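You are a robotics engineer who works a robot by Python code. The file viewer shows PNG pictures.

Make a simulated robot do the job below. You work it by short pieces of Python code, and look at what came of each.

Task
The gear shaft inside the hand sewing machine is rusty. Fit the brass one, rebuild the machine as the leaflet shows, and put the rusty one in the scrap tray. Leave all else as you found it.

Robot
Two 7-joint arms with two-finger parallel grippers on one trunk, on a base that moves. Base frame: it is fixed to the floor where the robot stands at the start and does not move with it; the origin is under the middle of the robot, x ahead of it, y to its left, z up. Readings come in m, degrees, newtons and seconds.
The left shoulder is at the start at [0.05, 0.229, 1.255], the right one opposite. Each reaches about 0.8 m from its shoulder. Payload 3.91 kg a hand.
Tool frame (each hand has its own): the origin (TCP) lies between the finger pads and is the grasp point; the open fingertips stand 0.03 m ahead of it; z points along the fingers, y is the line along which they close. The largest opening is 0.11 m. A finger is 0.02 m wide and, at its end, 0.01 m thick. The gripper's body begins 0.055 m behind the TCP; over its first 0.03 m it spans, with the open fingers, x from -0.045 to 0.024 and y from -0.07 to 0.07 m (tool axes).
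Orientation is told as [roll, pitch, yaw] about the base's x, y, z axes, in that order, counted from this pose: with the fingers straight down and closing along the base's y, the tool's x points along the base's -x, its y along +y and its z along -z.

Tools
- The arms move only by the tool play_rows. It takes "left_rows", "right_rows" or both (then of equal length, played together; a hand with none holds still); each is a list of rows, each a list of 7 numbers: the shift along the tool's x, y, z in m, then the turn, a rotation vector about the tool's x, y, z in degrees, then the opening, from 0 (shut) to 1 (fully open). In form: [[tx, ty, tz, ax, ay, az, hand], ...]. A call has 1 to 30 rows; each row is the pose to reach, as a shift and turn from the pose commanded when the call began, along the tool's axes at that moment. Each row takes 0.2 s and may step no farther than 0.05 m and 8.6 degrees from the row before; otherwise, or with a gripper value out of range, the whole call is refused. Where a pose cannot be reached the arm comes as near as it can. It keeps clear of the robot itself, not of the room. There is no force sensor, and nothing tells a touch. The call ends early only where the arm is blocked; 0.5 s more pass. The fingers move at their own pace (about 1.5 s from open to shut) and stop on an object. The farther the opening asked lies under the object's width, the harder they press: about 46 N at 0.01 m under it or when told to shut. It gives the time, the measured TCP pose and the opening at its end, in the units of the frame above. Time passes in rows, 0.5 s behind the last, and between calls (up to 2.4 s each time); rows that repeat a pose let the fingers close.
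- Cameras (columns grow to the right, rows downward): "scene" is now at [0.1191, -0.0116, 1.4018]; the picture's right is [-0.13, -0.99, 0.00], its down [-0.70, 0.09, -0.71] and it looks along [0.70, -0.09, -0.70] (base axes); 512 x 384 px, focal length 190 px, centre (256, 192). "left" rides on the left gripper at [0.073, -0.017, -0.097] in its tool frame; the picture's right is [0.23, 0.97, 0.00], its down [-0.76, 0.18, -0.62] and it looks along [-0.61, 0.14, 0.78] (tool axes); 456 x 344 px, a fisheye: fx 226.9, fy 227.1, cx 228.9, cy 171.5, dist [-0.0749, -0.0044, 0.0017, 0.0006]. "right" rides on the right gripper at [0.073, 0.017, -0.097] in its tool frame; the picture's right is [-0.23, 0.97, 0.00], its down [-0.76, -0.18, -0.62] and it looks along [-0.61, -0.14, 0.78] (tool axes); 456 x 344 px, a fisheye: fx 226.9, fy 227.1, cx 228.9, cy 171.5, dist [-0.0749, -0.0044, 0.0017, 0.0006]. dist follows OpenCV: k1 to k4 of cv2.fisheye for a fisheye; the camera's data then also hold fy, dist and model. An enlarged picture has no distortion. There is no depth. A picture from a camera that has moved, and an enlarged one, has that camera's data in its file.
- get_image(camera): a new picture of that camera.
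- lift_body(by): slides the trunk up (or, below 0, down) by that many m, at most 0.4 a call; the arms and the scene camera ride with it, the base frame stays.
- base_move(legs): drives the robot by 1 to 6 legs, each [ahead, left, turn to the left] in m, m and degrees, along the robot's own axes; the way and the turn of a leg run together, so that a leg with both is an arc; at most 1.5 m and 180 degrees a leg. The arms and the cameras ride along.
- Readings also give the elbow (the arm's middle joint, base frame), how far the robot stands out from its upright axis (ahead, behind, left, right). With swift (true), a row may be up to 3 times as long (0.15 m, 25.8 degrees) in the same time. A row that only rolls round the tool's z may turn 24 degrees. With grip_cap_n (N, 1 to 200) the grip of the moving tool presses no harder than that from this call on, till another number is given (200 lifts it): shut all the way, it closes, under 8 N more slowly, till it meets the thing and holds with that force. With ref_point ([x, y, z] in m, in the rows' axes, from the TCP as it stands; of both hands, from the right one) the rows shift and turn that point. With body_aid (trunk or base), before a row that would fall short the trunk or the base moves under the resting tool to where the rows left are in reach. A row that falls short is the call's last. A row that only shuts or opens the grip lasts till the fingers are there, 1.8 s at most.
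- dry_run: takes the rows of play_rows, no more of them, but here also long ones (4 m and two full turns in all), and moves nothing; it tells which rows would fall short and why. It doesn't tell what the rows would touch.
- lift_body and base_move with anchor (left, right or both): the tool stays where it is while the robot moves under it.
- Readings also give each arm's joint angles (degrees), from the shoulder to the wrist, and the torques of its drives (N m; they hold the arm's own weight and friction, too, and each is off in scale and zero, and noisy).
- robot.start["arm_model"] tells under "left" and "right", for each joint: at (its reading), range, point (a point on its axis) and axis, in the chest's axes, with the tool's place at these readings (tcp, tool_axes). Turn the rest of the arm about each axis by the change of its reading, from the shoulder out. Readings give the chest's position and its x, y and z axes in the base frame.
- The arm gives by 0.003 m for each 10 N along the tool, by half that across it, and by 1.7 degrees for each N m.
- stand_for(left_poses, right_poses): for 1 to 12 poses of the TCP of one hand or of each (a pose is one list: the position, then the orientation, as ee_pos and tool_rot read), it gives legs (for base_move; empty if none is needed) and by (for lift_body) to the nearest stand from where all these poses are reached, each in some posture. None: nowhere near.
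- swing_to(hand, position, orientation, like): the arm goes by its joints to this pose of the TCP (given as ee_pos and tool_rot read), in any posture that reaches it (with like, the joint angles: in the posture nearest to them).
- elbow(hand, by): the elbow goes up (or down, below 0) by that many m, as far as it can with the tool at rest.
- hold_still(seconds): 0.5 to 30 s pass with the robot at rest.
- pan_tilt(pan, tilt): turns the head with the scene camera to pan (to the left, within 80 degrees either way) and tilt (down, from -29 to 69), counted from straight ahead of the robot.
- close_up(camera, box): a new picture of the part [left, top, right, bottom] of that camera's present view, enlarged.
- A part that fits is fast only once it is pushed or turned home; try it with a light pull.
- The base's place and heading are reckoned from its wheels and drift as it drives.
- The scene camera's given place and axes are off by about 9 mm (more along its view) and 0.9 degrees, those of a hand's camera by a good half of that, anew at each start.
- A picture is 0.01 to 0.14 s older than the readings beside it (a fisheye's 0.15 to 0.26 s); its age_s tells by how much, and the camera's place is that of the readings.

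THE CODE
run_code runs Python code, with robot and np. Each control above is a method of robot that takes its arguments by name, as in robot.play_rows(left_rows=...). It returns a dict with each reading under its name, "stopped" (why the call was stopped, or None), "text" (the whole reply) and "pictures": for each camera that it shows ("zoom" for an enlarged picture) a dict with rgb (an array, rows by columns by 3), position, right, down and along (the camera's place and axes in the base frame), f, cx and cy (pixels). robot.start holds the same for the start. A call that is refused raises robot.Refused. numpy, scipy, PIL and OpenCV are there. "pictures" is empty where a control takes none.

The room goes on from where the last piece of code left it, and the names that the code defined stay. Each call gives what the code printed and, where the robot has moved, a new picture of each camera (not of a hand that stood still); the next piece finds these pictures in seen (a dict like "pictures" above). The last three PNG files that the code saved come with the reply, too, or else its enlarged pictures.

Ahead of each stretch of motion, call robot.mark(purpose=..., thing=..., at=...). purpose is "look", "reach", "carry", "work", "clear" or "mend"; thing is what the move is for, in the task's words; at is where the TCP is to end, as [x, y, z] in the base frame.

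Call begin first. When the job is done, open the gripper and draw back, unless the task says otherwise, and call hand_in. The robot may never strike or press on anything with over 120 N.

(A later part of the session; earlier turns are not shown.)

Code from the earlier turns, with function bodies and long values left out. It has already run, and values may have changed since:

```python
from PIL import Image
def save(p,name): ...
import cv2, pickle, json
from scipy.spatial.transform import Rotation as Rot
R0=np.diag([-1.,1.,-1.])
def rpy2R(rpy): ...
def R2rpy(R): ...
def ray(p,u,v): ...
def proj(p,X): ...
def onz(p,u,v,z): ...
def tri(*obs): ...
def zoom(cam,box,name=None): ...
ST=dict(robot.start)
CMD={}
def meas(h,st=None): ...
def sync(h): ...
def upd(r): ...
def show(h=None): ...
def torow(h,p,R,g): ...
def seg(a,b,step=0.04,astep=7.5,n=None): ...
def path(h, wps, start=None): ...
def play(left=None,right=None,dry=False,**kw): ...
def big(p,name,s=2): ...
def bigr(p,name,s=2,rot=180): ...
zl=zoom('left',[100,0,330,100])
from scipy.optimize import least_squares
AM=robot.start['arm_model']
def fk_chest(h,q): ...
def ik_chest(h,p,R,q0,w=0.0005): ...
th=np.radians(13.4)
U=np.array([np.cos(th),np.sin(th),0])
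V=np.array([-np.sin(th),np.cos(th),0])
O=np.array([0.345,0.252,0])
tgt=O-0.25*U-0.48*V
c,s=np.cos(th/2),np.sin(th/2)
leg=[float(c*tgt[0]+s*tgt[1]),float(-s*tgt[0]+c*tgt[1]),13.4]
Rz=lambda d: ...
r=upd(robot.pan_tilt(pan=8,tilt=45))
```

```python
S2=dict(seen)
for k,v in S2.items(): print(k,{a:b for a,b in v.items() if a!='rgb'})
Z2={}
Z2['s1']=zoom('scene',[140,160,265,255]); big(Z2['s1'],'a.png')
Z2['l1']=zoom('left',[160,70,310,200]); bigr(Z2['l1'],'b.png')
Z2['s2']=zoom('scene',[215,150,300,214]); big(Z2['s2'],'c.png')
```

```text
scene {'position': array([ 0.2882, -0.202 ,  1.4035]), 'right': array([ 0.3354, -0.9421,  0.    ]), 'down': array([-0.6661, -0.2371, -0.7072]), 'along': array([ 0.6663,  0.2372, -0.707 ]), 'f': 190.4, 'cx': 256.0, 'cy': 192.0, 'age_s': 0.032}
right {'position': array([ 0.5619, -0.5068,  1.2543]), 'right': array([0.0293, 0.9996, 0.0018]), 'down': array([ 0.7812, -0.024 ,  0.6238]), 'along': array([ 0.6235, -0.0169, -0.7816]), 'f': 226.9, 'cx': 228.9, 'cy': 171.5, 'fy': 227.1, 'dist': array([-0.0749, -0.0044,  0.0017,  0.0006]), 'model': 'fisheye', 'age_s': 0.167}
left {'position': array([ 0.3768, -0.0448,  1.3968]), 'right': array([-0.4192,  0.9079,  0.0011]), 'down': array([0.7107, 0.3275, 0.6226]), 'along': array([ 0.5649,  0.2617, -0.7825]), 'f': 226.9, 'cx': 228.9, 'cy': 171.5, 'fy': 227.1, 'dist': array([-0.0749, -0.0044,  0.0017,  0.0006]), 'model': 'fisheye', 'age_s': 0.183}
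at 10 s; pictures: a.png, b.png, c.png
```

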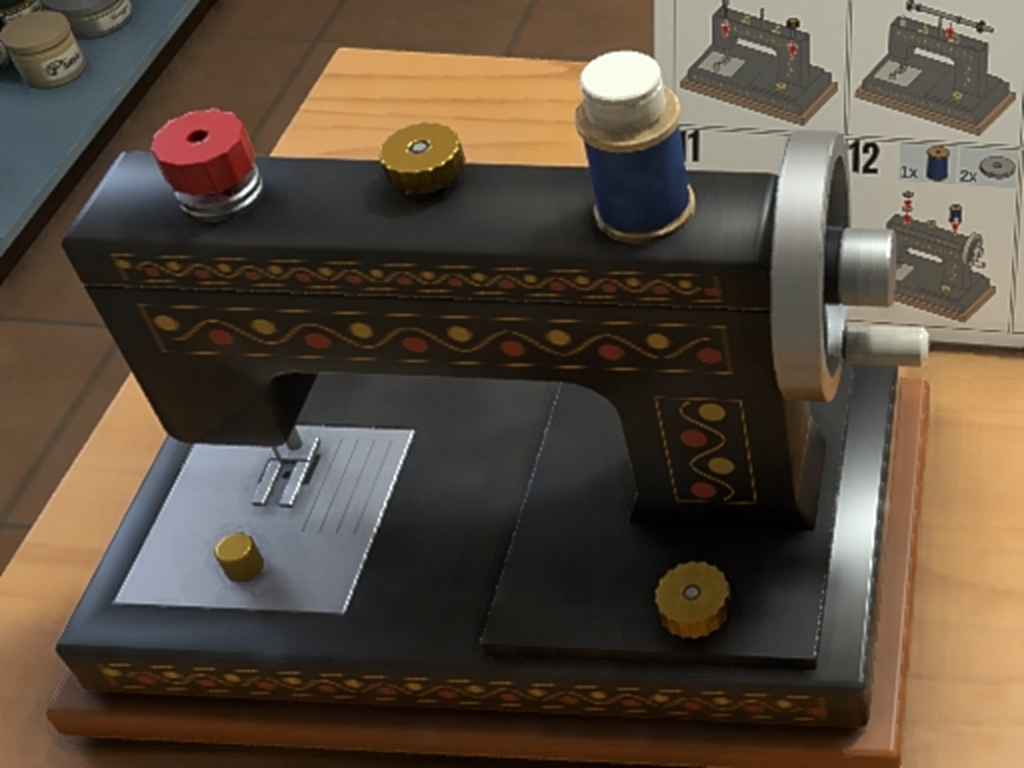

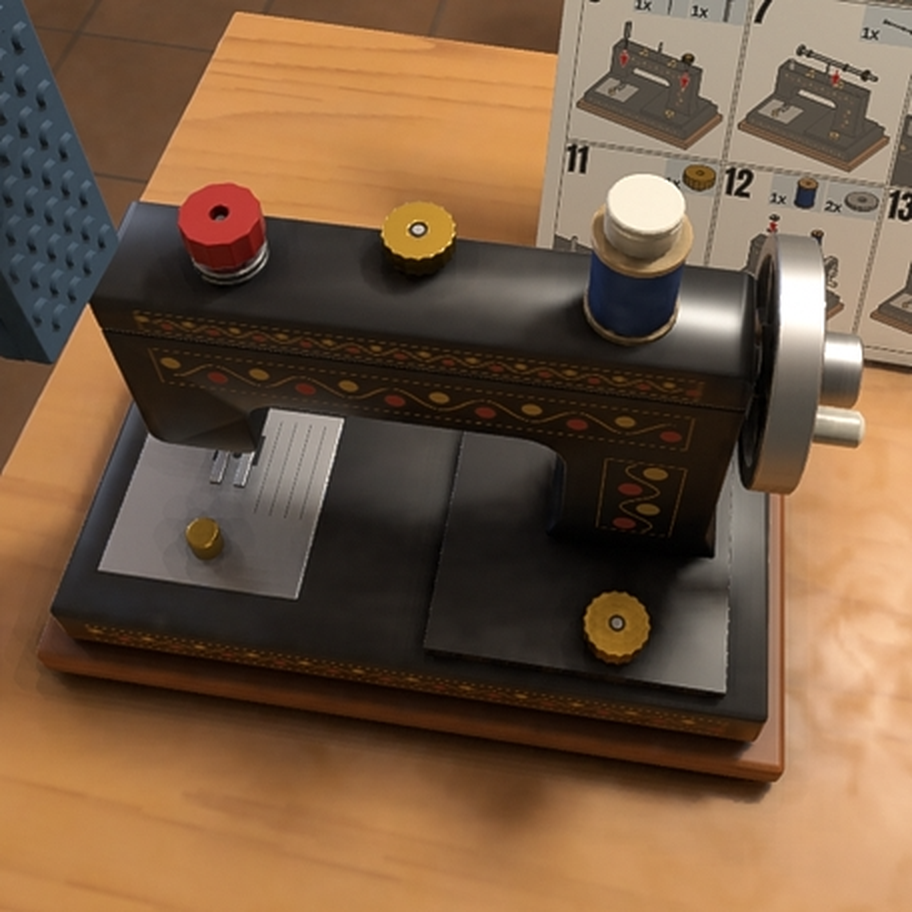

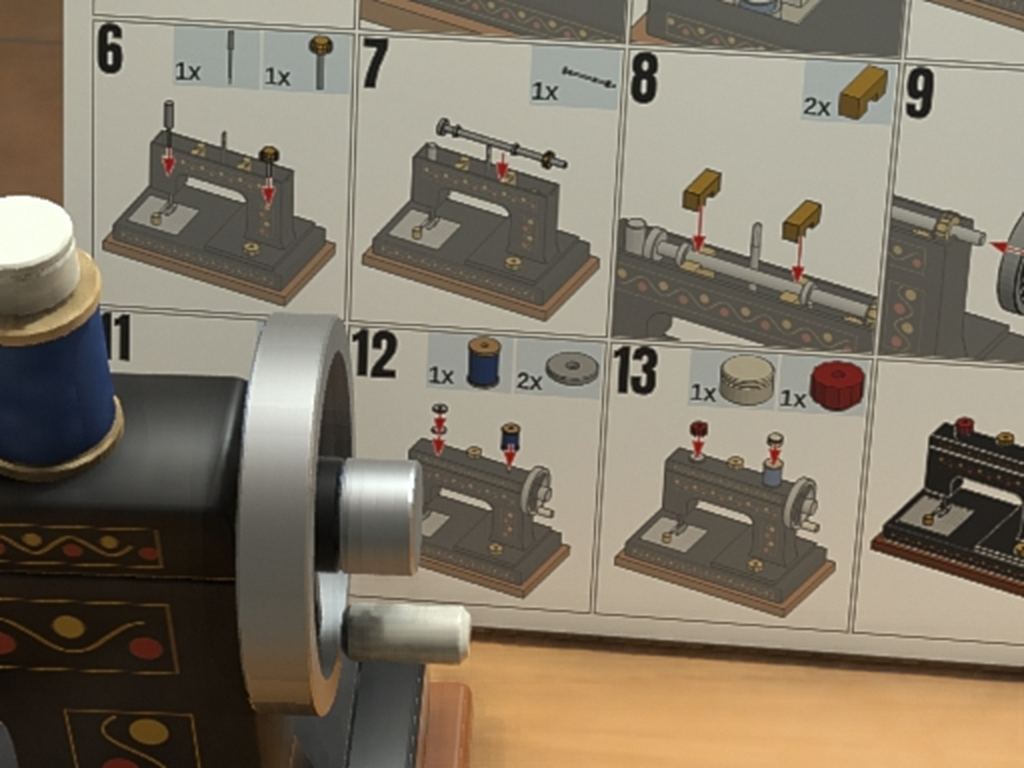

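```python
from PIL import ImageDraw
def overlay(p,pts,name,s=2,rot=0,lines=(),col=(255,0,0)):
    im=Image.fromarray(np.asarray(p['rgb']).astype(np.uint8)); im=im.resize((im.width*s,im.height*s),Image.LANCZOS); d=ImageDraw.Draw(im)
    tf=lambda X:(proj(p,X)+0.5)*s-0.5
    for X in pts:
        u,v=tf(X); d.line([u-5,v,u+5,v],fill=col); d.line([u,v-5,u,v+5],fill=col)
    for L in lines:
        d.line([tuple(tf(X)) for X in L],fill=(0,255,0))
    im.rotate(rot).save(name)
def tips(h,pose=None,w=None):
    p,R=pose or meas(h); w=w or ST[h+'_gripper_width']
    return [p+R@np.array([x,y*w/2,0.03]) for x in(-0.01,0.01) for y in(-1,1)]
fl1=zoom('left',[95,95,171,171]); overlay(fl1,tips('left'),'a.png')
fl2=zoom('left',[280,130,356,206]); overlay(fl2,tips('left'),'b.png')
print({a:b for a,b in fl1.items() if a!='rgb'})
p,R=meas('left'); print(R.T@(fl1['position']-p))
fl3=zoom('left',[30,90,190,250]); overlay(fl3,tips('left'),'c.png')
```

```text
{'position': array([ 0.3768, -0.0448,  1.3968]), 'right': array([-0.4192,  0.9079,  0.0011]), 'down': array([0.7107, 0.3275, 0.6226]), 'along': array([ 0.5649,  0.2617, -0.7825]), 'f': 952.5, 'cx': 705.8, 'cy': 430.6, 'age_s': 0.183}
[ 0.0738 -0.0159 -0.0952]
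at 10 s; pictures: a.png, b.png, c.png
```

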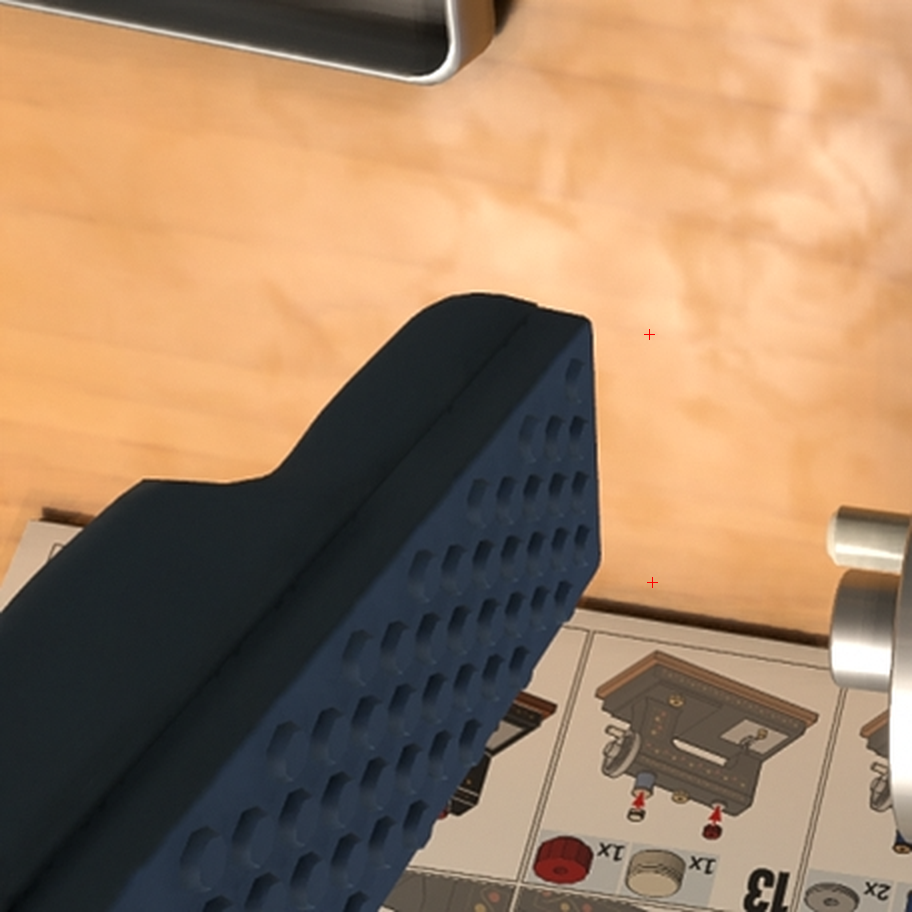

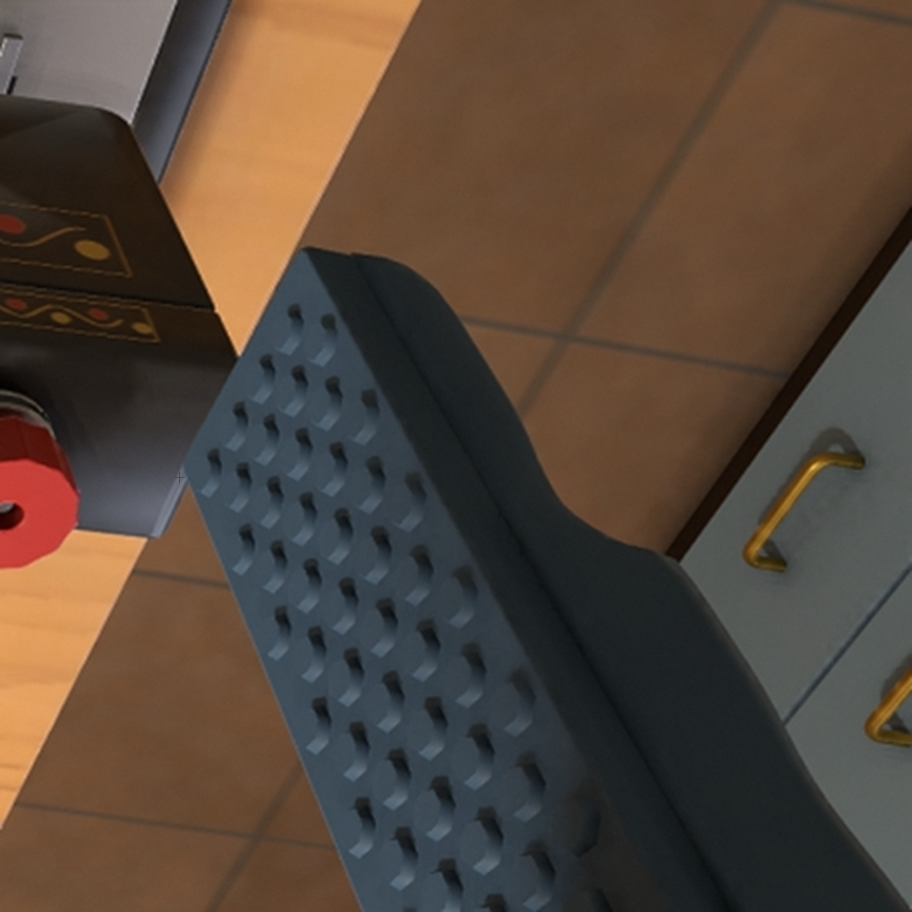

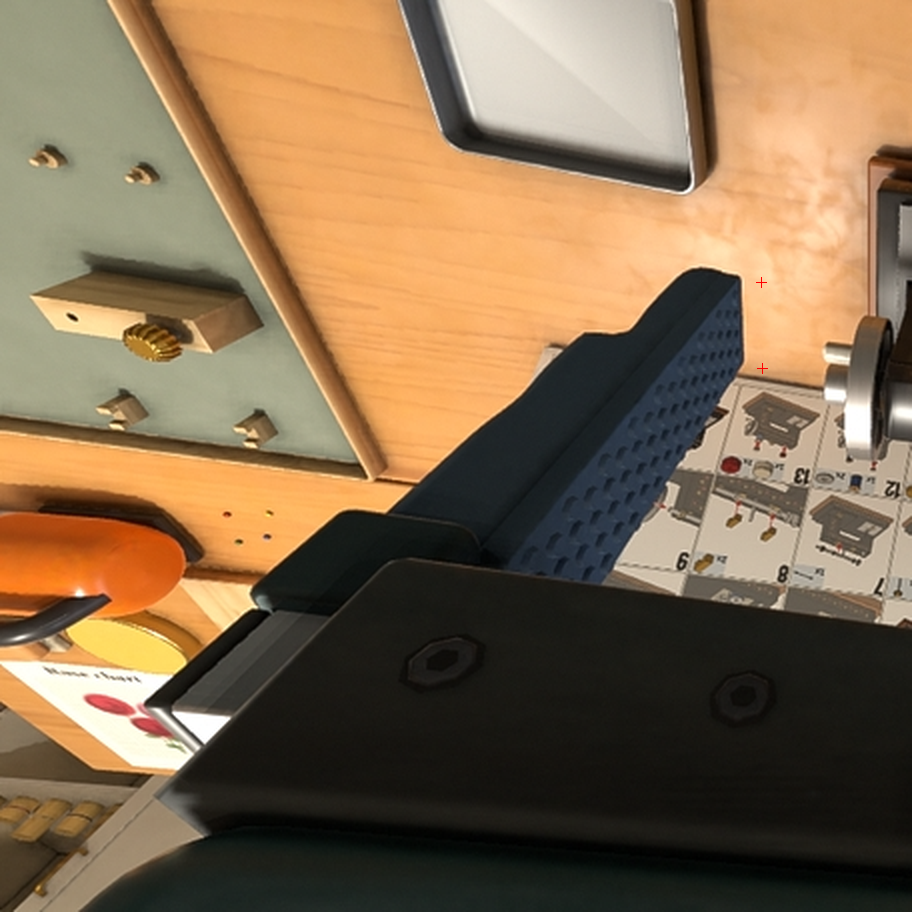

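```python
def D(p,u,v,s=2): return (p,(u+0.5)/s-0.5,(v+0.5)/s-0.5)
def DR(p,u,v,s=2):
    H,W=p['rgb'].shape[:2]; return (p,(W*s-1-u+0.5)/s-0.5,(H*s-1-v+0.5)/s-0.5)
def uvz(X): d=np.array(X)-O; return np.array([d@U,d@V,X[2]])
s1,l1=Z2['s1'],Z2['l1']
pairs={'nut':((421,147),(418,229)),'red':((200,136),(219,212)),'cap':((621,75),(645,205)),'bnut':((692,592),(617,623)),'np1':((115,603),(98,571)),'np2':((344,613),(298,598)),'np3':((414,430),(344,418)),'fp1':((484,644),(426,648)),'fp2':((817,659),(725,692)),'seamL':((79,284),(103,329)),'seamR':((769,309),(745,410)),'crank':((925,346),(862,428)),'hub':((893,268),(860,368))}
PT={}
for k,(a,b) in pairs.items():
    X,e=tri(D(s1,*a),DR(l1,*b)); PT[k]=X; print(k,X,uvz(X),e)
fr1=zoom('right',[100,130,176,206]); overlay(fr1,tips('right'),'a.png')
fr2=zoom('right',[280,95,356,171]); overlay(fr2,tips('right'),'b.png')
Z2['r1']=zoom('right',[145,120,245,235]); bigr(Z2['r1'],'c.png')
Z2['s3']=zoom('scene',[380,170,470,245])
POSE2={h:meas(h) for h in('left','right')}
for h in('left','right'):
    p,R=meas(h); c=S2[h]; print(h,R.T@(c['position']-p),R.T@np.array([c['right'],c['down'],c['along']]).T)
```

```text
nut [0.5942 0.0877 1.0731] [ 0.2043 -0.2175  1.0731] [array([ 3., -3.]), array([ 2.8, -2.8])]
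red [0.5657 0.1482 1.0833] [ 0.1906 -0.1521  1.0833] [array([ 3.8, -2.9]), array([ 3.4, -2.7])]
cap [0.6016 0.0114 1.1172] [ 0.1939 -0.2935  1.1172] [array([ 2.1, -2.8]), array([ 2.3, -2.6])]
bnut [ 0.5486 -0.015   0.9295] [ 0.1362 -0.3069  0.9295] [array([ 2.9, -2.9]), array([ 2.6, -2.5])]
np1 [0.4863 0.1979 0.9018] [ 0.1249 -0.0854  0.9018] [array([ 4.4, -2.6]), array([ 3.5, -2.2])]
np2 [0.5112 0.113  0.9038] [ 0.1294 -0.1737  0.9038] [array([ 4.2, -3.2]), array([ 3.5, -2.7])]
np3 [0.5936 0.1366 0.9059] [ 0.2151 -0.1699  0.9059] [array([ 3.3, -2.8]), array([ 2.8, -2.4])]
fp1 [0.513  0.0525 0.9125] [ 0.1171 -0.233   0.9125] [array([ 3.5, -3. ]), array([ 3. , -2.6])]
fp2 [ 0.5475 -0.0627  0.9121] [ 0.1241 -0.3531  0.9121] [array([ 2.5, -2.7]), array([ 2.3, -2.3])]
seamL [0.5289 0.1841 1.0389] [ 0.1632 -0.1087  1.0389] [array([ 5.7, -3.4]), array([ 4.9, -3.2])]
seamR [ 0.5928 -0.0349  1.0409] [ 0.1745 -0.3365  1.0409] [array([ 2.8, -3.5]), array([ 2.8, -3.1])]
crank [ 0.6276 -0.0756  1.0017] [ 0.199  -0.3842  1.0017] [array([ 2.6, -3.4]), array([ 2.7, -3. ])]
hub [ 0.6247 -0.0659  1.0407] [ 0.1984 -0.3741  1.0407] [array([ 3. , -4.2]), array([ 3.3, -3.8])]
left [ 0.0738 -0.0159 -0.0952] [[ 0.2281 -0.762  -0.606 ]
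 [ 0.9736  0.179   0.1414]
 [ 0.0006 -0.6223  0.7827]]
right [ 0.073   0.0167 -0.096 ] [[-0.228  -0.7607 -0.6076]
 [ 0.9737 -0.1793 -0.1409]
 [-0.0018 -0.6238  0.7816]]
at 10 s; pictures: a.png, b.png, c.png
```

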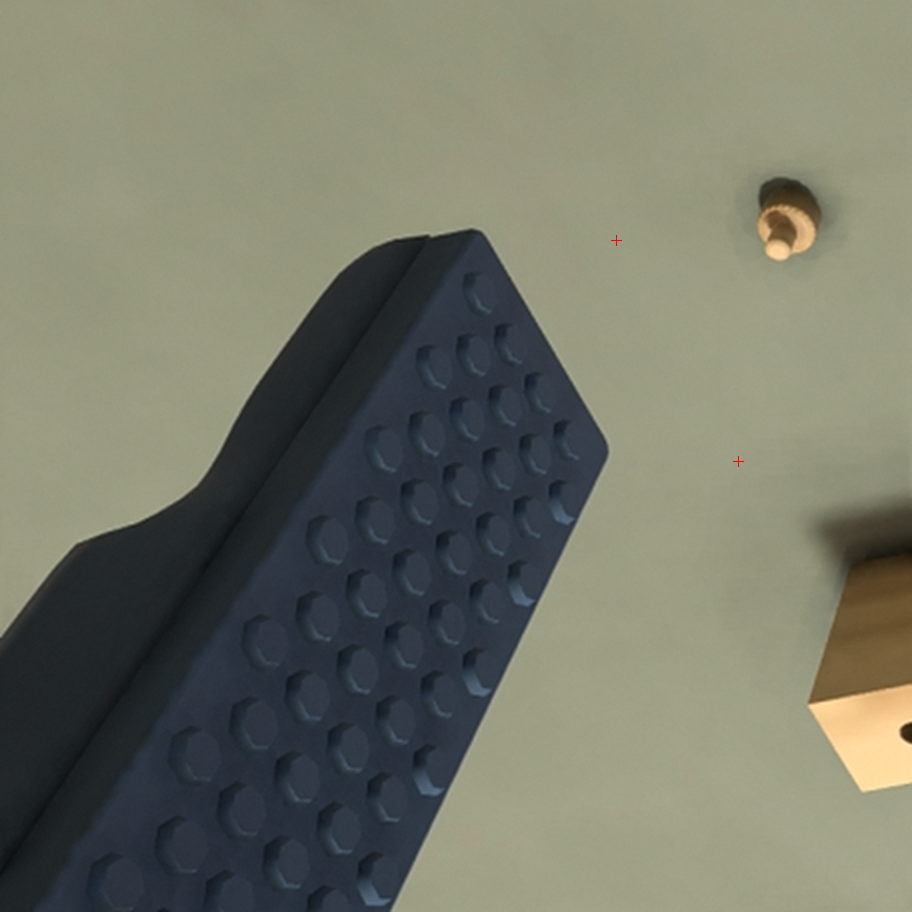

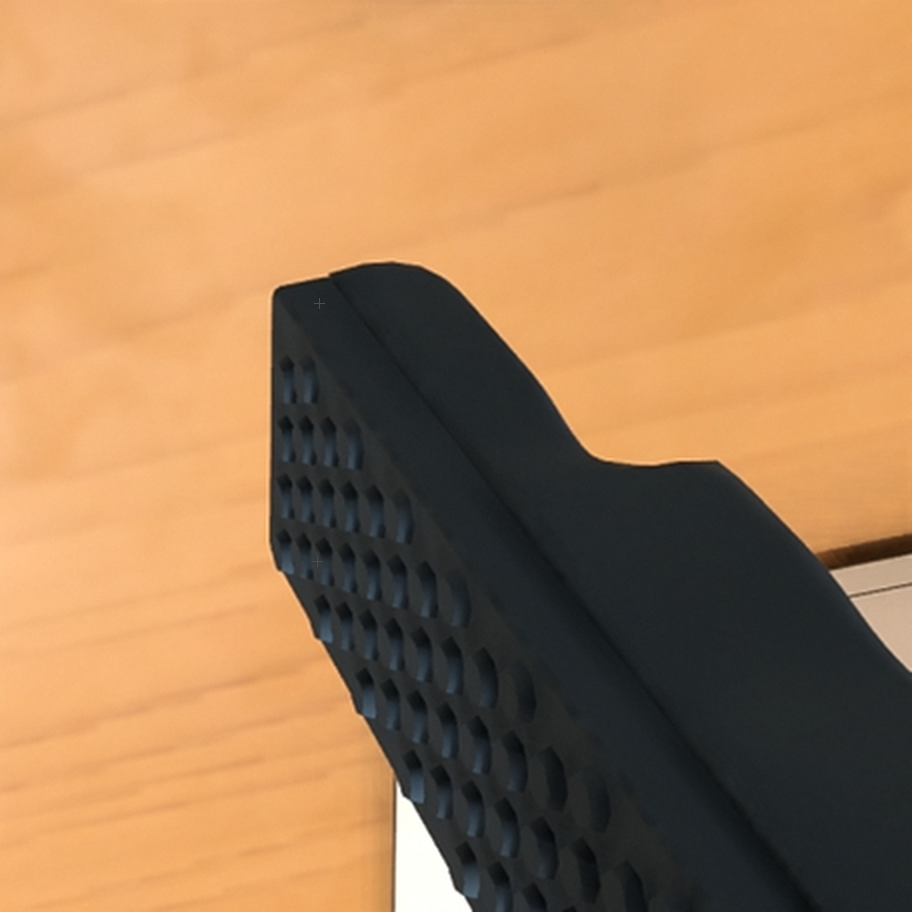

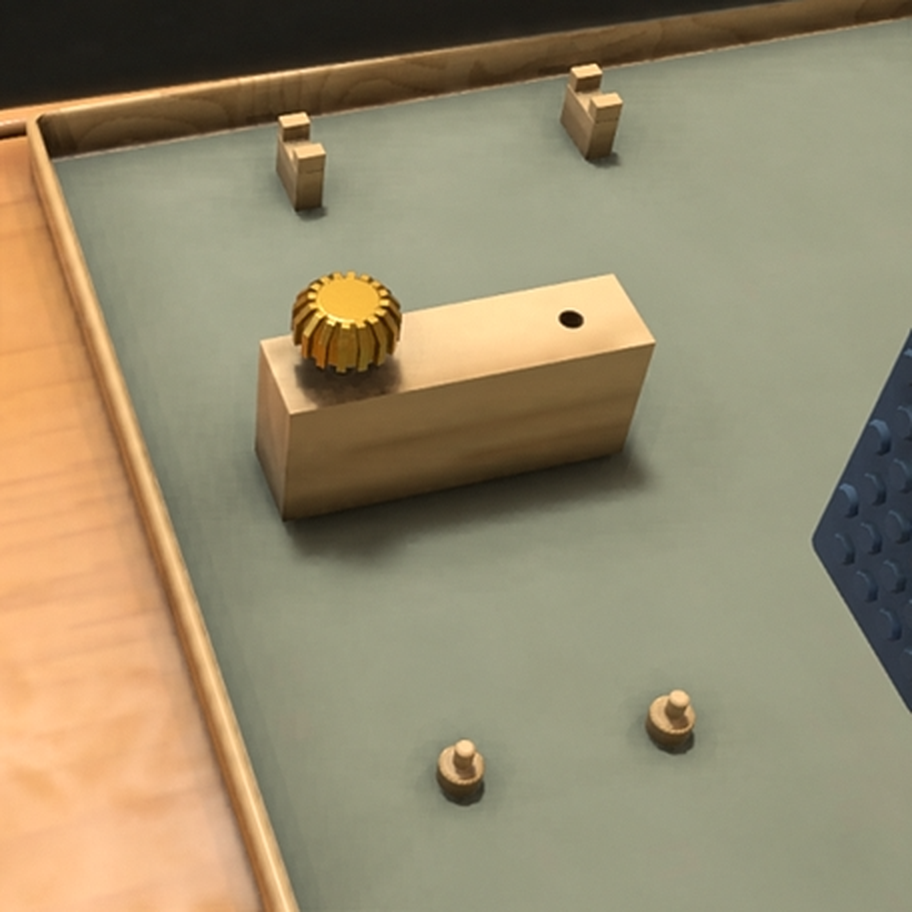

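```python
NOM={'left':(np.array([0.0733,-0.0168,-0.0967]),np.array([[0.228,-0.7614,-0.6068],[0.9736,0.1787,0.1415],[0,-0.6231,0.7821]])),
     'right':(np.array([0.0733,0.0168,-0.0967]),np.array([[-0.228,-0.7614,-0.6068],[0.9736,-0.1787,-0.1415],[0,-0.6231,0.7821]]))}
for h in NOM: NOM[h]=(NOM[h][0],Rot.from_matrix(NOM[h][1]).as_matrix())
def camR(p): return Rot.from_matrix(np.array([p['right'],p['down'],p['along']]).T).as_matrix()
def tcp_of(p,h):
    R=camR(p)@NOM[h][1].T; return np.array(p['position'])-R@NOM[h][0],R
DEL={k:np.zeros(6) for k in('left','right','scene')}
def cor(p,d=None):
    d=DEL[p['cam']] if d is None else d
    R=camR(p); q=dict(p); q['position']=np.array(p['position'])+R@d[:3]; R2=R@Rot.from_rotvec(d[3:]).as_matrix()
    q['right'],q['down'],q['along']=R2.T; return q
def zoom(cam,box,name=None):
    p=dict(robot.close_up(camera=cam,box=[int(x) for x in box])['pictures']['zoom']); p['cam']=cam
    if cam!='scene': p['w']=ST[cam+'_gripper_width']
    if name: big(p,name)
    return p
for p,c in [(fl1,'left'),(fl2,'left'),(fr1,'right'),(fr2,'right'),(s1,'scene'),(l1,'left'),(Z2['s2'],'scene'),(Z2['s3'],'scene'),(Z2['r1'],'right')]: p['cam']=c; p['w']=0.11
OBS={}   # name -> list of (pic,u,v)
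for k,(a,b) in pairs.items():
    if k not in('crank','hub'): OBS[k]=[D(s1,*a),DR(l1,*b)]
TOBS=[]  # (pic,u,v,xsign,ysign)
TOBS+= [D(fl1,591,318)+(1,-1),D(fl1,601,562)+(-1,-1),D(fl2,304,246)+(1,1),D(fl2,184,470)+(-1,1)]
TOBS+= [D(fr1,481,228)+(1,-1),D(fr1,611,450)+(-1,-1),D(fr2,274,289)+(1,1),D(fr2,269,548)+(-1,1)]
def chest():
    return np.array(ST['chest position']),Rz(ST['robot x, y, heading'][2])
def ik(h,p,R,q0=None):
    c,Rc=chest(); q,e=ik_chest(h,Rc.T@(np.array(p)-c),Rc.T@R,np.array(ST[h+'_joint angles'] if q0 is None else q0,float)); return np.round(q,1),round(e,2)
Y=lambda yaw: Rz(yaw)@R0
for yaw in(-30,-15,0,16): print(yaw,ik('left',[0.594,0.088,1.094],Y(yaw)))
for h in('left','right'): print(tcp_of(S2[h],h)[0],R2rpy(tcp_of(S2[h],h)[1]),ST[h+'_ee_pos'],ST[h+'_tool_rot'])
for yaw in(-30,-15,0): print(yaw,ik('right',[0.88,-0.55,0.95],Y(yaw)))
print(ik('right',[0.60,0.0,1.05],Y(16)),ik('right',[0.60,0.0,1.15],Y(16)),ik('right',[0.62,-0.06,1.05],Y(106)))
```

```text
-30 (array([  89.1,   49.1,  -83.8,   99.3,  -90. ,   95.5, -171. ]), np.float64(2.1))
-15 (array([  92.1,   49.2,  -87.8,   98.9,  -88.1,   93.5, -156.9]), np.float64(0.0))
0 (array([  92.2,   49.2,  -88. ,   98.9,  -88. ,   93.4, -141.9]), np.float64(0.0))
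16 (array([  92.3,   49.2,  -88.1,   98.9,  -88. ,   93.4, -125.9]), np.float64(0.0))
[ 0.4451 -0.0135  1.3001] [ 0.0691  0.0547 11.6066] [0.4459, -0.0142, 1.3016] [0.1, 0.0, 11.6]
[ 0.6372 -0.5085  1.1577] [ 0.0689 -0.0659 11.4991] [0.6368, -0.5086, 1.1583] [0.0, 0.0, 11.5]
-30 (array([  77.8,   24. ,  -81.7,    7.5,  -94.9,   76.7, -155.1]), np.float64(11.07))
-15 (array([  78.1,   24.1,  -86.1,    7.5,  -90.7,   76.5, -170.1]), np.float64(11.06))
0 (array([  78.7,   33.6,  -91.5,   28. ,  -90. ,   74.1, -171. ]), np.float64(19.6))
(array([  86.2,  -15.4,  -87.5,   54.8,  -95. ,   90.7, -114.2]), np.float64(0.0)) (array([  97.4,  -16.4,  -83. ,   52. ,  -87.4,   98.2, -115.3]), np.float64(0.0)) (array([ 104.1,   -0.9, -110.6,   88.8,  -90. ,   67. , -171. ]), np.float64(64.52))
at 10 s; pictures: none, as the robot has not moved
```

```python
for h in('left','right'): CMD[h]=tcp_of(S2[h],h)
def pic(cam):
    p=dict(robot.get_image(camera=cam)['pictures'][cam]); p['cam']=cam
    if cam!='scene': p['w']=ST[cam+'_gripper_width']
    return p
def now(h):
    p=pic(h); t=tcp_of(p,h)
    print(h,'camTCP',t[0],np.round(R2rpy(t[1]),2),'-cmd mm',np.round((t[0]-CMD[h][0])*1000,2),'deg',np.round(Rot.from_matrix(t[1]@CMD[h][1].T).as_rotvec(degrees=True),2),'read-cam',np.round((meas(h)[0]-t[0])*1000,1),'w',ST[h+'_gripper_width'],'q',ST[h+'_joint angles'],'tq',ST[h+'_joint torques'])
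    return p
def zat(cam,X,half,name=None,base=None,rot=None):
    b=base or pic(cam); u,v=proj(cor(b),X); H,W=b['rgb'].shape[:2]
    hw,hh=(half,half) if cam!='scene' else (half,half*0.75)
    u=np.clip(u,hw,W-hw); v=np.clip(v,hh,H-hh)
    p=zoom(cam,[u-hw,v-hh,u+hw,v+hh])
    if name: (bigr if (cam!='scene' if rot is None else rot) else big)(p,name)
    return p
nut=PT['nut']
robot.mark(purpose='reach',thing='thumb nut of the top cover',at=[0.594,0.088,1.094])
r=play(left=path('left',[dict(p=[0.594,0.088,1.185],R=Y(-15),g=0.42,n=7)]))
L3=now('left')
Z3={}
Z3['a']=zat('left',nut+[0,0,-0.03],115,'a.png',L3)
Z3['b']=zat('left',nut,40,'b.png',L3)
t=tcp_of(L3,'left')
Z3['f']=zat('left',t[0]+t[1]@[0,0,0.03],55,None,L3); overlay(Z3['f'],tips('left',t),'c.png')
```

```text
left camTCP [0.5967 0.0882 1.1839] [  0.02  -0.12 -14.96] -cmd mm [ 2.65  0.19 -1.14] deg [-0.01 -0.12  0.04] read-cam [-1.6 -0.3  0.9] w 0.0463 q [105.7, 47.1, -90.8, 94.6, -78.4, 99.6, -158.1] tq [13.51, -0.24, 5.58, -1.07, -0.1, -0.03, 0.06]
at 12 s; pictures: scene, left, a.png, b.png, c.png
```

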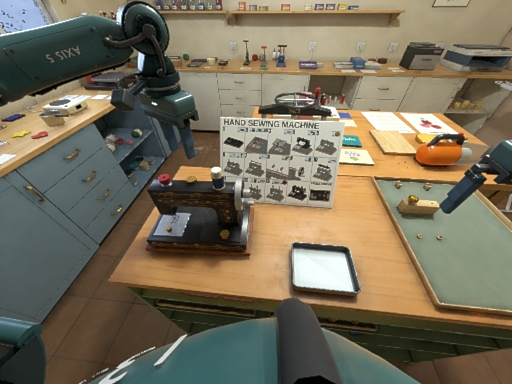

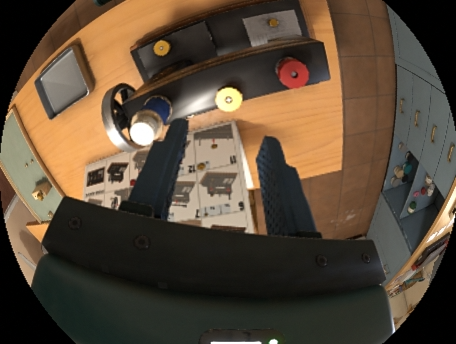

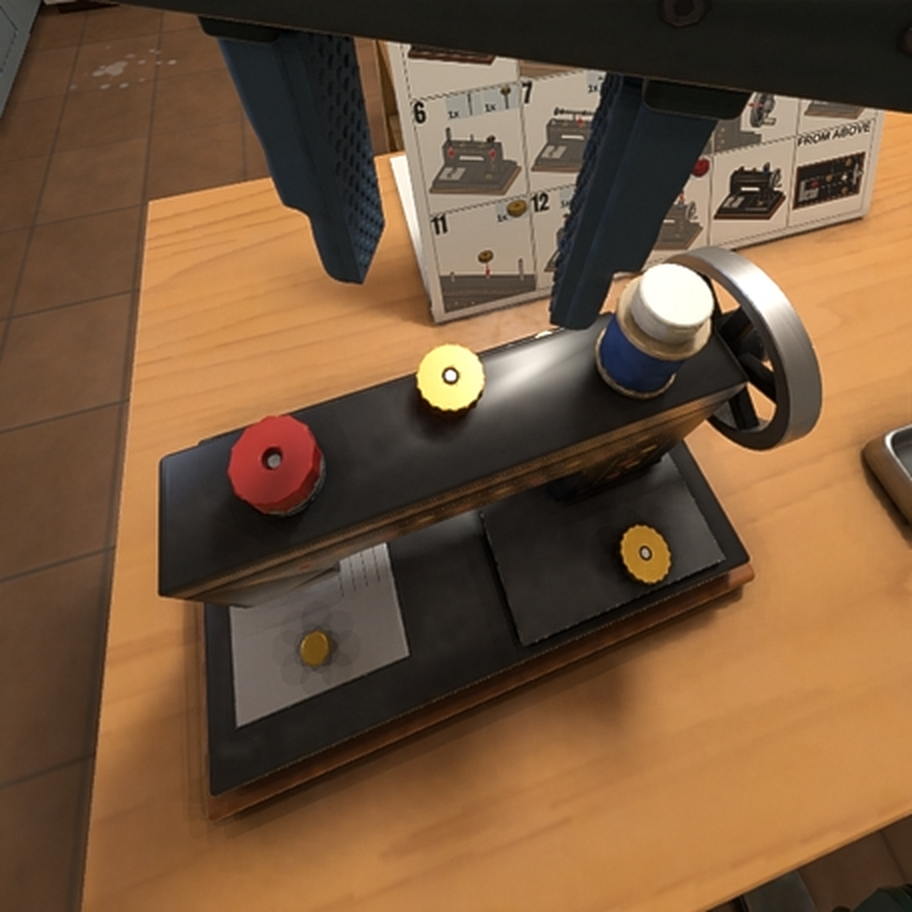

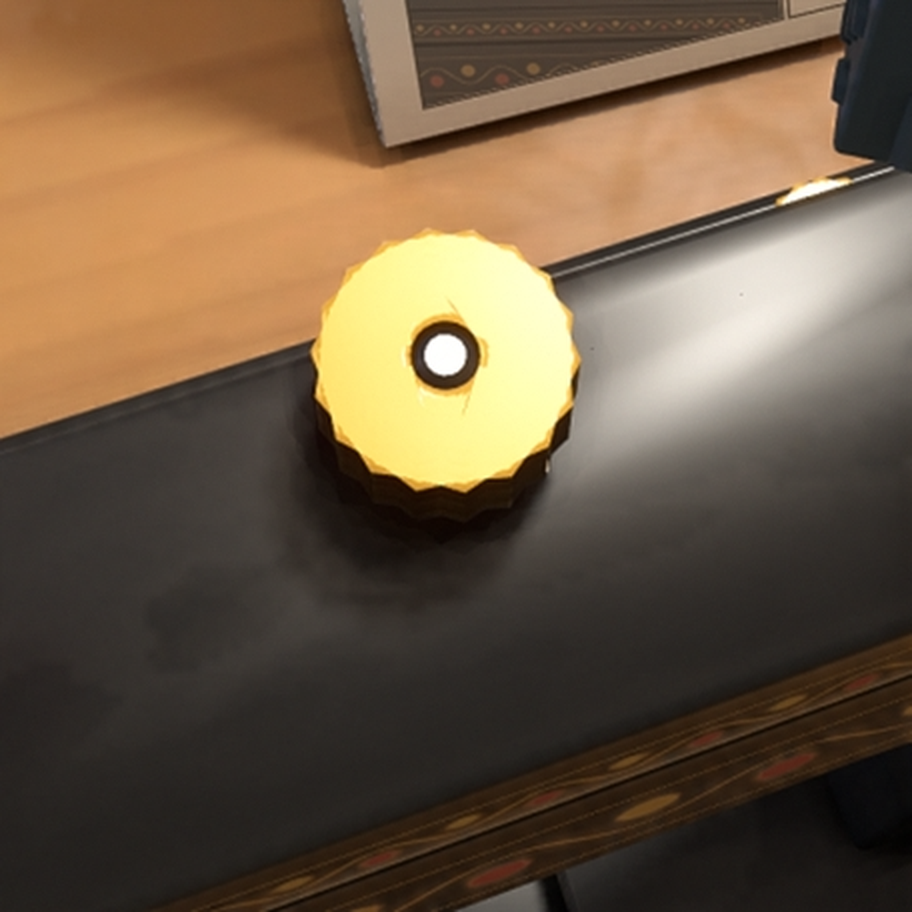

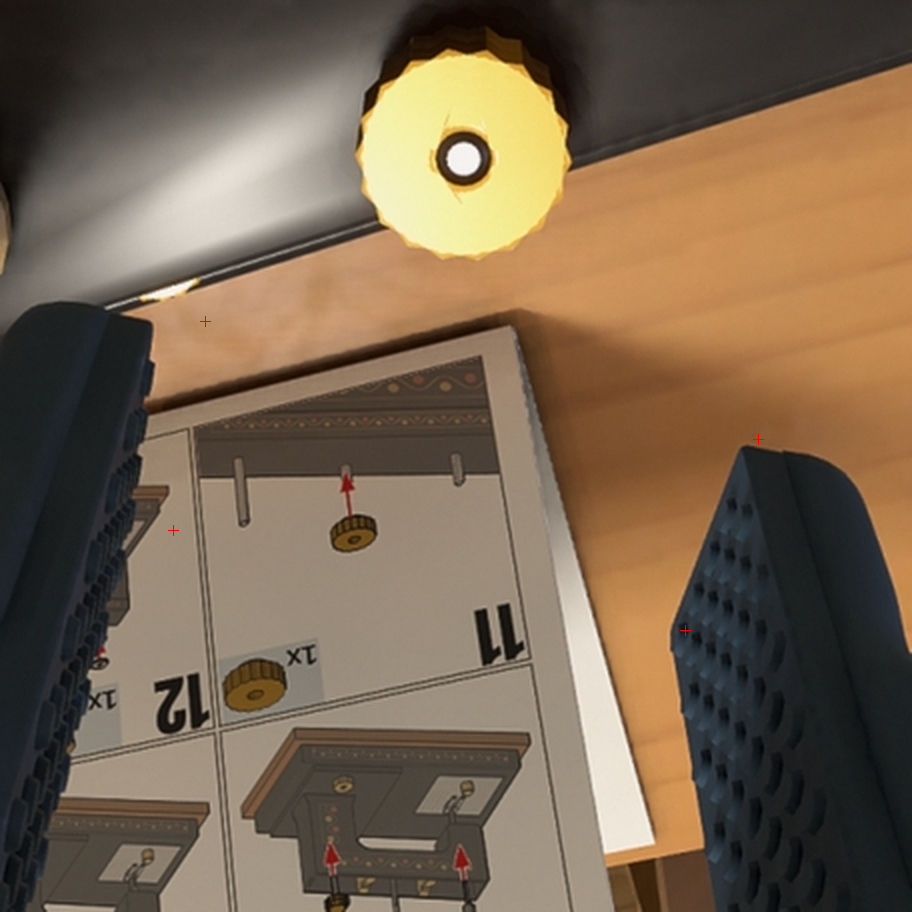

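```python
from scipy.sparse import lil_matrix
a=Z3['a']
for k,uv in dict(nut=(450,376),red=(272,459),cap=(674,297),bnut=(645,553),np1=(236,726),np2=(409,656),fp1=(521,644),fp2=(725,562)).items(): OBS[k].append(DR(a,*uv))
OBS['nut'].append(DR(Z3['b'],445,355))
OBS['npk']=[DR(a,314,648),DR(l1,202,531),D(s1,235,547)]
OBS['tbl']=[DR(a,149,203),DR(l1,235,12),D(s1,339,47)]
TOBS+=[D(Z3['f'],153,321)+(1,-1),D(Z3['f'],745,445)+(1,1),D(Z3['f'],671,632)+(-1,1)]
def vkey(p): return (p['cam'],)+tuple(np.round(p['position'],4))+tuple(np.round(p['along'],4))
VN={}
def corv(p,d=None,n=None):
    n=VN.get(vkey(p),np.zeros(6)) if n is None else n
    q=dict(p); q['position']=np.array(p['position'])+n[:3]; R=Rot.from_rotvec(n[3:]).as_matrix()@camR(p); q['right'],q['down'],q['along']=R.T
    return cor(q,d)
sift=cv2.SIFT_create(contrastThreshold=0.02)
def feats(p):
    if 'kp' not in p:
        g=cv2.cvtColor(np.asarray(p['rgb']).astype(np.uint8),cv2.COLOR_RGB2GRAY); g=cv2.resize(g,None,fx=2,fy=2,interpolation=cv2.INTER_CUBIC)
        k,d=sift.detectAndCompute(g,None); p['kp']=(np.array([x.pt for x in k])-0.25+0.5)/2-0.5; p['de']=d
    return p['kp'],p['de']
def automatch(p,q,tol=0.012,mx=40):
    k1,d1=feats(p);k2,d2=feats(q); out=[]; cp,cq=corv(p),corv(q)
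    for m,n in cv2.BFMatcher().knnMatch(d1,d2,k=2):
        if m.distance<0.72*n.distance:
            X,e=tri((cp,*k1[m.queryIdx]),(cq,*k2[m.trainIdx]))
            if np.linalg.norm(e[0])/p['f']<tol and np.linalg.norm(e[1])/q['f']<tol and 0.85<X[2]<1.2 and 0.4<X[0]<1.2 and min(np.linalg.norm(X-p['position']),np.linalg.norm(X-q['position']))>0.15:
                out.append((m.distance,[(p,*k1[m.queryIdx]),(q,*k2[m.trainIdx])]))
    out.sort(key=lambda x:x[0]); return [o for _,o in out[:mx]]
AUTO=[]
def BA(verbose=True,sp=0.0007,sr=0.08):
    tr=list(OBS.items())+[('auto%d'%i,o) for i,o in enumerate(AUTO)]
    pics={}
    for _,o in tr:
        for x in o: pics[id(x[0])]=x[0]
    views=sorted({vkey(p) for p in pics.values()}); vi={v:i for i,v in enumerate(views)}
    cams=['left','right','scene']; nv=len(views); off=20+6*nv
    X0=np.array([tri(*[(corv(p),u,v) for p,u,v in o])[0] for _,o in tr])
    x0=np.r_[np.concatenate([DEL[c] for c in cams]),0,0,np.concatenate([VN.get(v,np.zeros(6)) for v in views]),X0.ravel()]
    pl=list(pics.values()); pi={id(p):i for i,p in enumerate(pl)}
    ob=[(j,pi[id(p)],u,v,1.0 if not nm.startswith('auto') else 0.7) for j,(nm,o) in enumerate(tr) for p,u,v in o]
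    oj=np.array([o[0] for o in ob]);op=np.array([o[1] for o in ob]);ouv=np.array([o[2:4] for o in ob]);ow=np.array([o[4] for o in ob])
    PR=np.array([camR(p) for p in pl]);PP=np.array([p['position'] for p in pl]);PK=np.array([[p['f'],p['cx'],p['cy']] for p in pl]);pc=np.array([cams.index(p['cam']) for p in pl]);pv=np.array([vi[vkey(p)] for p in pl])
    def f(x):
        d=x[:18].reshape(3,6); n=x[20:off].reshape(nv,6); X=x[off:].reshape(-1,3)
        R1=Rot.from_rotvec(n[pv,3:]).as_matrix()@PR; pos=PP+n[pv,:3]+np.einsum('nij,nj->ni',R1,d[pc,:3]); R2=R1@Rot.from_rotvec(d[pc,3:]).as_matrix()
        c=np.einsum('nji,nj->ni',R2[op],X[oj]-pos[op]); uv=PK[op,1:]+PK[op,:1]*c[:,:2]/c[:,2:]
        e=(uv-ouv)*ow[:,None]/0.6; nn=np.linalg.norm(e,axis=1,keepdims=True)+1e-9; e=e*np.sqrt(4*np.log1p(nn**2/4))/nn
        r=[e.ravel()]
        for p,u,v,sx,sy in TOBS:
            h=p['cam']; dd=d[cams.index(h)]; Xt=np.array([sx*(0.01+x[18]),sy*(p['w']/2+x[19]),0.03]); c=NOM[h][1].T@(Xt-NOM[h][0]); c=Rot.from_rotvec(dd[3:]).as_matrix().T@(c-dd[:3])
            r.append((np.array([p['cx'],p['cy']])+p['f']*c[:2]/c[2]-[u,v])/1.5)
        r.append((d/np.array([[.004]*3+[.006]*3]*2+[[.007]*3+[.011]*3])).ravel()); r.append(x[18:20]/0.0005)
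        r.append((n/np.array([sp]*3+[np.radians(sr)]*3)).ravel())
        return np.concatenate(r)
    m=len(f(x0)); J=lil_matrix((m,len(x0)),dtype=int)
    for i,o in enumerate(ob):
        J[2*i:2*i+2,6*pc[o[1]]:6*pc[o[1]]+6]=1; J[2*i:2*i+2,20+6*pv[o[1]]:26+6*pv[o[1]]]=1; J[2*i:2*i+2,off+3*o[0]:off+3*o[0]+3]=1
    k=2*len(ob); J[k:k+2*len(TOBS),:20]=1; k+=2*len(TOBS)
    for i in range(off): J[k+i,i]=1
    from scipy.optimize._numdiff import approx_derivative,group_columns
    import scipy.sparse as sps, scipy.sparse.linalg as spl
    Jc=J.tocsc(); grp=group_columns(Jc); x=x0.copy(); lam=1e-6
    for it in range(40):
        r=f(x); A=approx_derivative(f,x,abs_step=1e-7,method='2-point',sparsity=(Jc,grp)).tocsc(); H=(A.T@A); g=A.T@r
        for _ in range(8):
            dx=-spl.spsolve((H+lam*sps.diags(H.diagonal())).tocsc(),g)
            if (f(x+dx)**2).sum()<(r**2).sum(): x=x+dx; lam/=5; break
            lam*=10
        if np.abs(dx[:off]).max()<2e-6: break
    r=f(x); sd=np.sqrt(np.diag(np.linalg.inv(H.toarray()))[:18]) if len(x)<3000 else np.zeros(18)
    for i,c in enumerate(cams): DEL[c]=x[6*i:6*i+6]; print(c,'mm',np.round(DEL[c][:3]*1000,2),'deg',np.round(np.degrees(DEL[c][3:]),2),'sd',np.round(sd[6*i:6*i+3]*1000,1),np.round(np.degrees(sd[6*i+3:6*i+6]),2))
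    for v in views:
        VN[v]=x[20+6*vi[v]:26+6*vi[v]]
        if verbose: print(v[0],np.array(v[1:4]),np.round(VN[v][:3]*1000,1),np.round(np.degrees(VN[v][3:]),2))
    X=x[off:].reshape(-1,3); e=np.linalg.norm(r[:2*len(ob)].reshape(-1,2),axis=1)*0.6
    for j,(nm,o) in enumerate(tr):
        if not nm.startswith('auto'):
            PT[nm]=X[j]
            if verbose: print(nm,X[j],np.round(e[oj==j],1))
    print('median px',np.median(e),'finger',x[18:20]*1000,'tipres',np.round(r[2*len(ob):2*len(ob)+2*len(TOBS)]*1.5,1))
fl3['cam']='left'
Z3['c']=zoom('left',[150,110,280,240]); Z3['d']=zoom('left',[70,130,180,240]); Z3['e']=zoom('left',[0,130,90,230])
Z2['s4']=zoom('scene',[215,110,350,212])
for p,q in [(l1,Z3['a']),(l1,Z3['c']),(fl3,Z3['c']),(fl3,Z3['d']),(fl1,Z3['d']),(Z2['s4'],Z3['c']),(Z2['s4'],Z3['d']),(s1,l1),(Z2['s4'],fl3),(Z2['s4'],l1),(Z2['s2'],Z3['c']),(Z2['s3'],Z2['r1'])]:
    m=automatch(p,q); print(len(m),end=' '); AUTO+=m
BA()
```

```text
40 40 19 7 40 40 40 40 40 40 40 29 left mm [ 2.59 -1.25  4.52] deg [-0.17 -0.01  0.04] sd [0.4 0.4 0.7] [0.16 0.16 0.08]
right mm [ 5.77 -1.17  6.4 ] deg [-0.44  0.31 -0.4 ] sd [0.8 0.5 0.6] [0.2  0.28 0.11]
scene mm [0.2  2.83 8.91] deg [ 0.73 -0.02  0.28] sd [1.6 1.5 1.3] [0.18 0.15 0.11]
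left [ 0.3768 -0.0448  1.3968] [0.3 0.2 0.6] [ 0.06 -0.09 -0.  ]
left [0.5213 0.0909 1.2804] [-0.4 -0.2 -0.7] [-0.02  0.1   0.  ]
right [ 0.5619 -0.5068  1.2543] [ 0.1 -0.   0.2] [ 0.   -0.02 -0.01]
scene [ 0.288  -0.2021  1.4051] [-0.1 -0.  -0.3] [-0.02 -0.02 -0.02]
scene [ 0.2882 -0.202   1.4035] [0.2 0.  0.2] [0.02 0.01 0.01]
nut [0.5994 0.0907 1.0711] [0.3 0.5 0.6 0.3]
red [0.5691 0.1494 1.0834] [0.5 0.6 0.3]
cap [0.6082 0.0153 1.1124] [0.6 0.2 0.4]
bnut [ 0.5528 -0.0118  0.9306] [0.2 0.2 0.2]
np1 [0.4909 0.1977 0.9069] [0.3 0.6 0.2]
np2 [0.5147 0.1138 0.9089] [0.2 0.7 0.4]
np3 [0.5967 0.1374 0.9103] [0.1 0.2]
fp1 [0.5178 0.0556 0.9137] [0.3 0.7 0.9]
fp2 [ 0.5499 -0.0594  0.9166] [0.6 0.6 1.1]
seamL [0.5325 0.1846 1.0405] [1.  1.1]
seamR [ 0.5975 -0.0317  1.0385] [0.6 0.6]
npk [0.5195 0.1607 0.9219] [0.2 0.2 0.1]
tbl [0.8498 0.3657 0.8698] [0.7 0.1 0.5]
median px 0.0651197362525695 finger [-0.3607  0.7069] tipres [ 0.3 -0.8 -0.   0.3  0.3  0.7  0.2 -1.5  0.2  0.3  0.4  0.2 -1.  -0.8
  0.7  0.3 -0.1  0.1 -0.9  0.3  0.2  1.2]
at 12 s; pictures: 045_zoom.png, 046_zoom.png, 047_zoom.png
```

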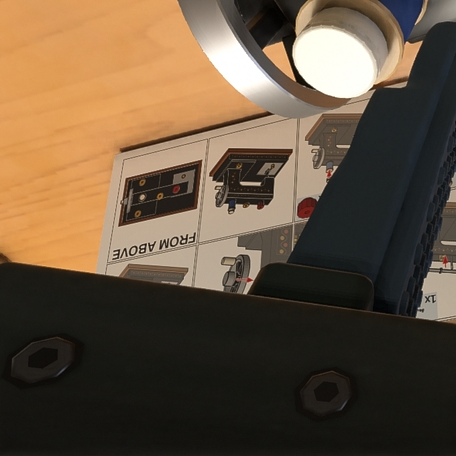

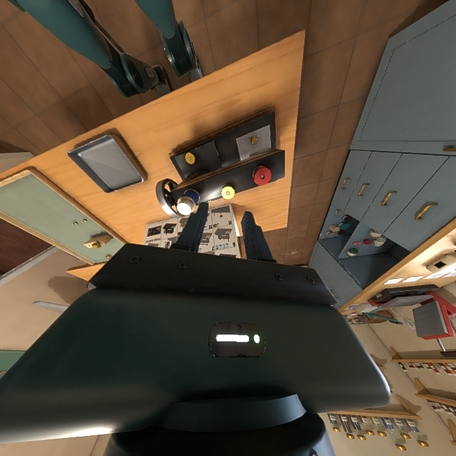

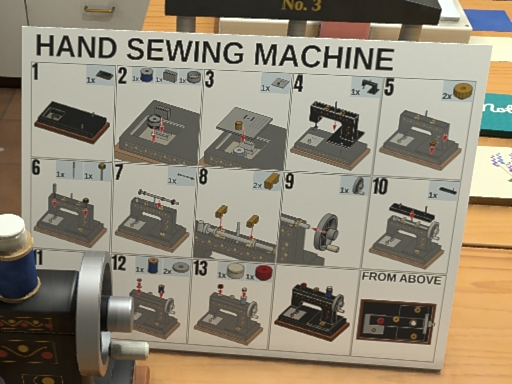

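```python
def act(p):
    q=corv(p,d=np.zeros(6)); return tcp_of(q,p['cam'])
off=act(L3)[0]-CMD['left'][0]; print(off)
CMD['left']=(CMD['left'][0]+off,CMD['left'][1])
nut=PT['nut'].copy()
r=play(left=path('left',[dict(p=nut+[0,0,0.042],g=0.36,n=3)]))
L4=now('left')
Z4={}
Z4['a']=zat('left',nut+[0,0,-0.02],125,'a.png',L4)
Z4['b']=zat('left',nut,50,'b.png',L4)
Z4['c']=zoom('left',[170,150,280,240])
Z4['s']=zat('scene',nut+[0,0,0.01],43,'c.png')
```

```text
[ 0.0021 -0.     -0.002 ]
left camTCP [0.598  0.09   1.1127] [  0.05  -0.19 -14.93] -cmd mm [-1.43 -0.7  -0.43] deg [-0.   -0.2   0.07] read-cam [ 2.2 -0.1  1.2] w 0.0392 q [99.2, 48.5, -94.6, 97.2, -83.7, 91.4, -158.0] tq [13.13, 0.23, 5.67, -0.61, -0.13, -0.04, 0.01]
at 13 s; pictures: scene, left, a.png, b.png, c.png
```

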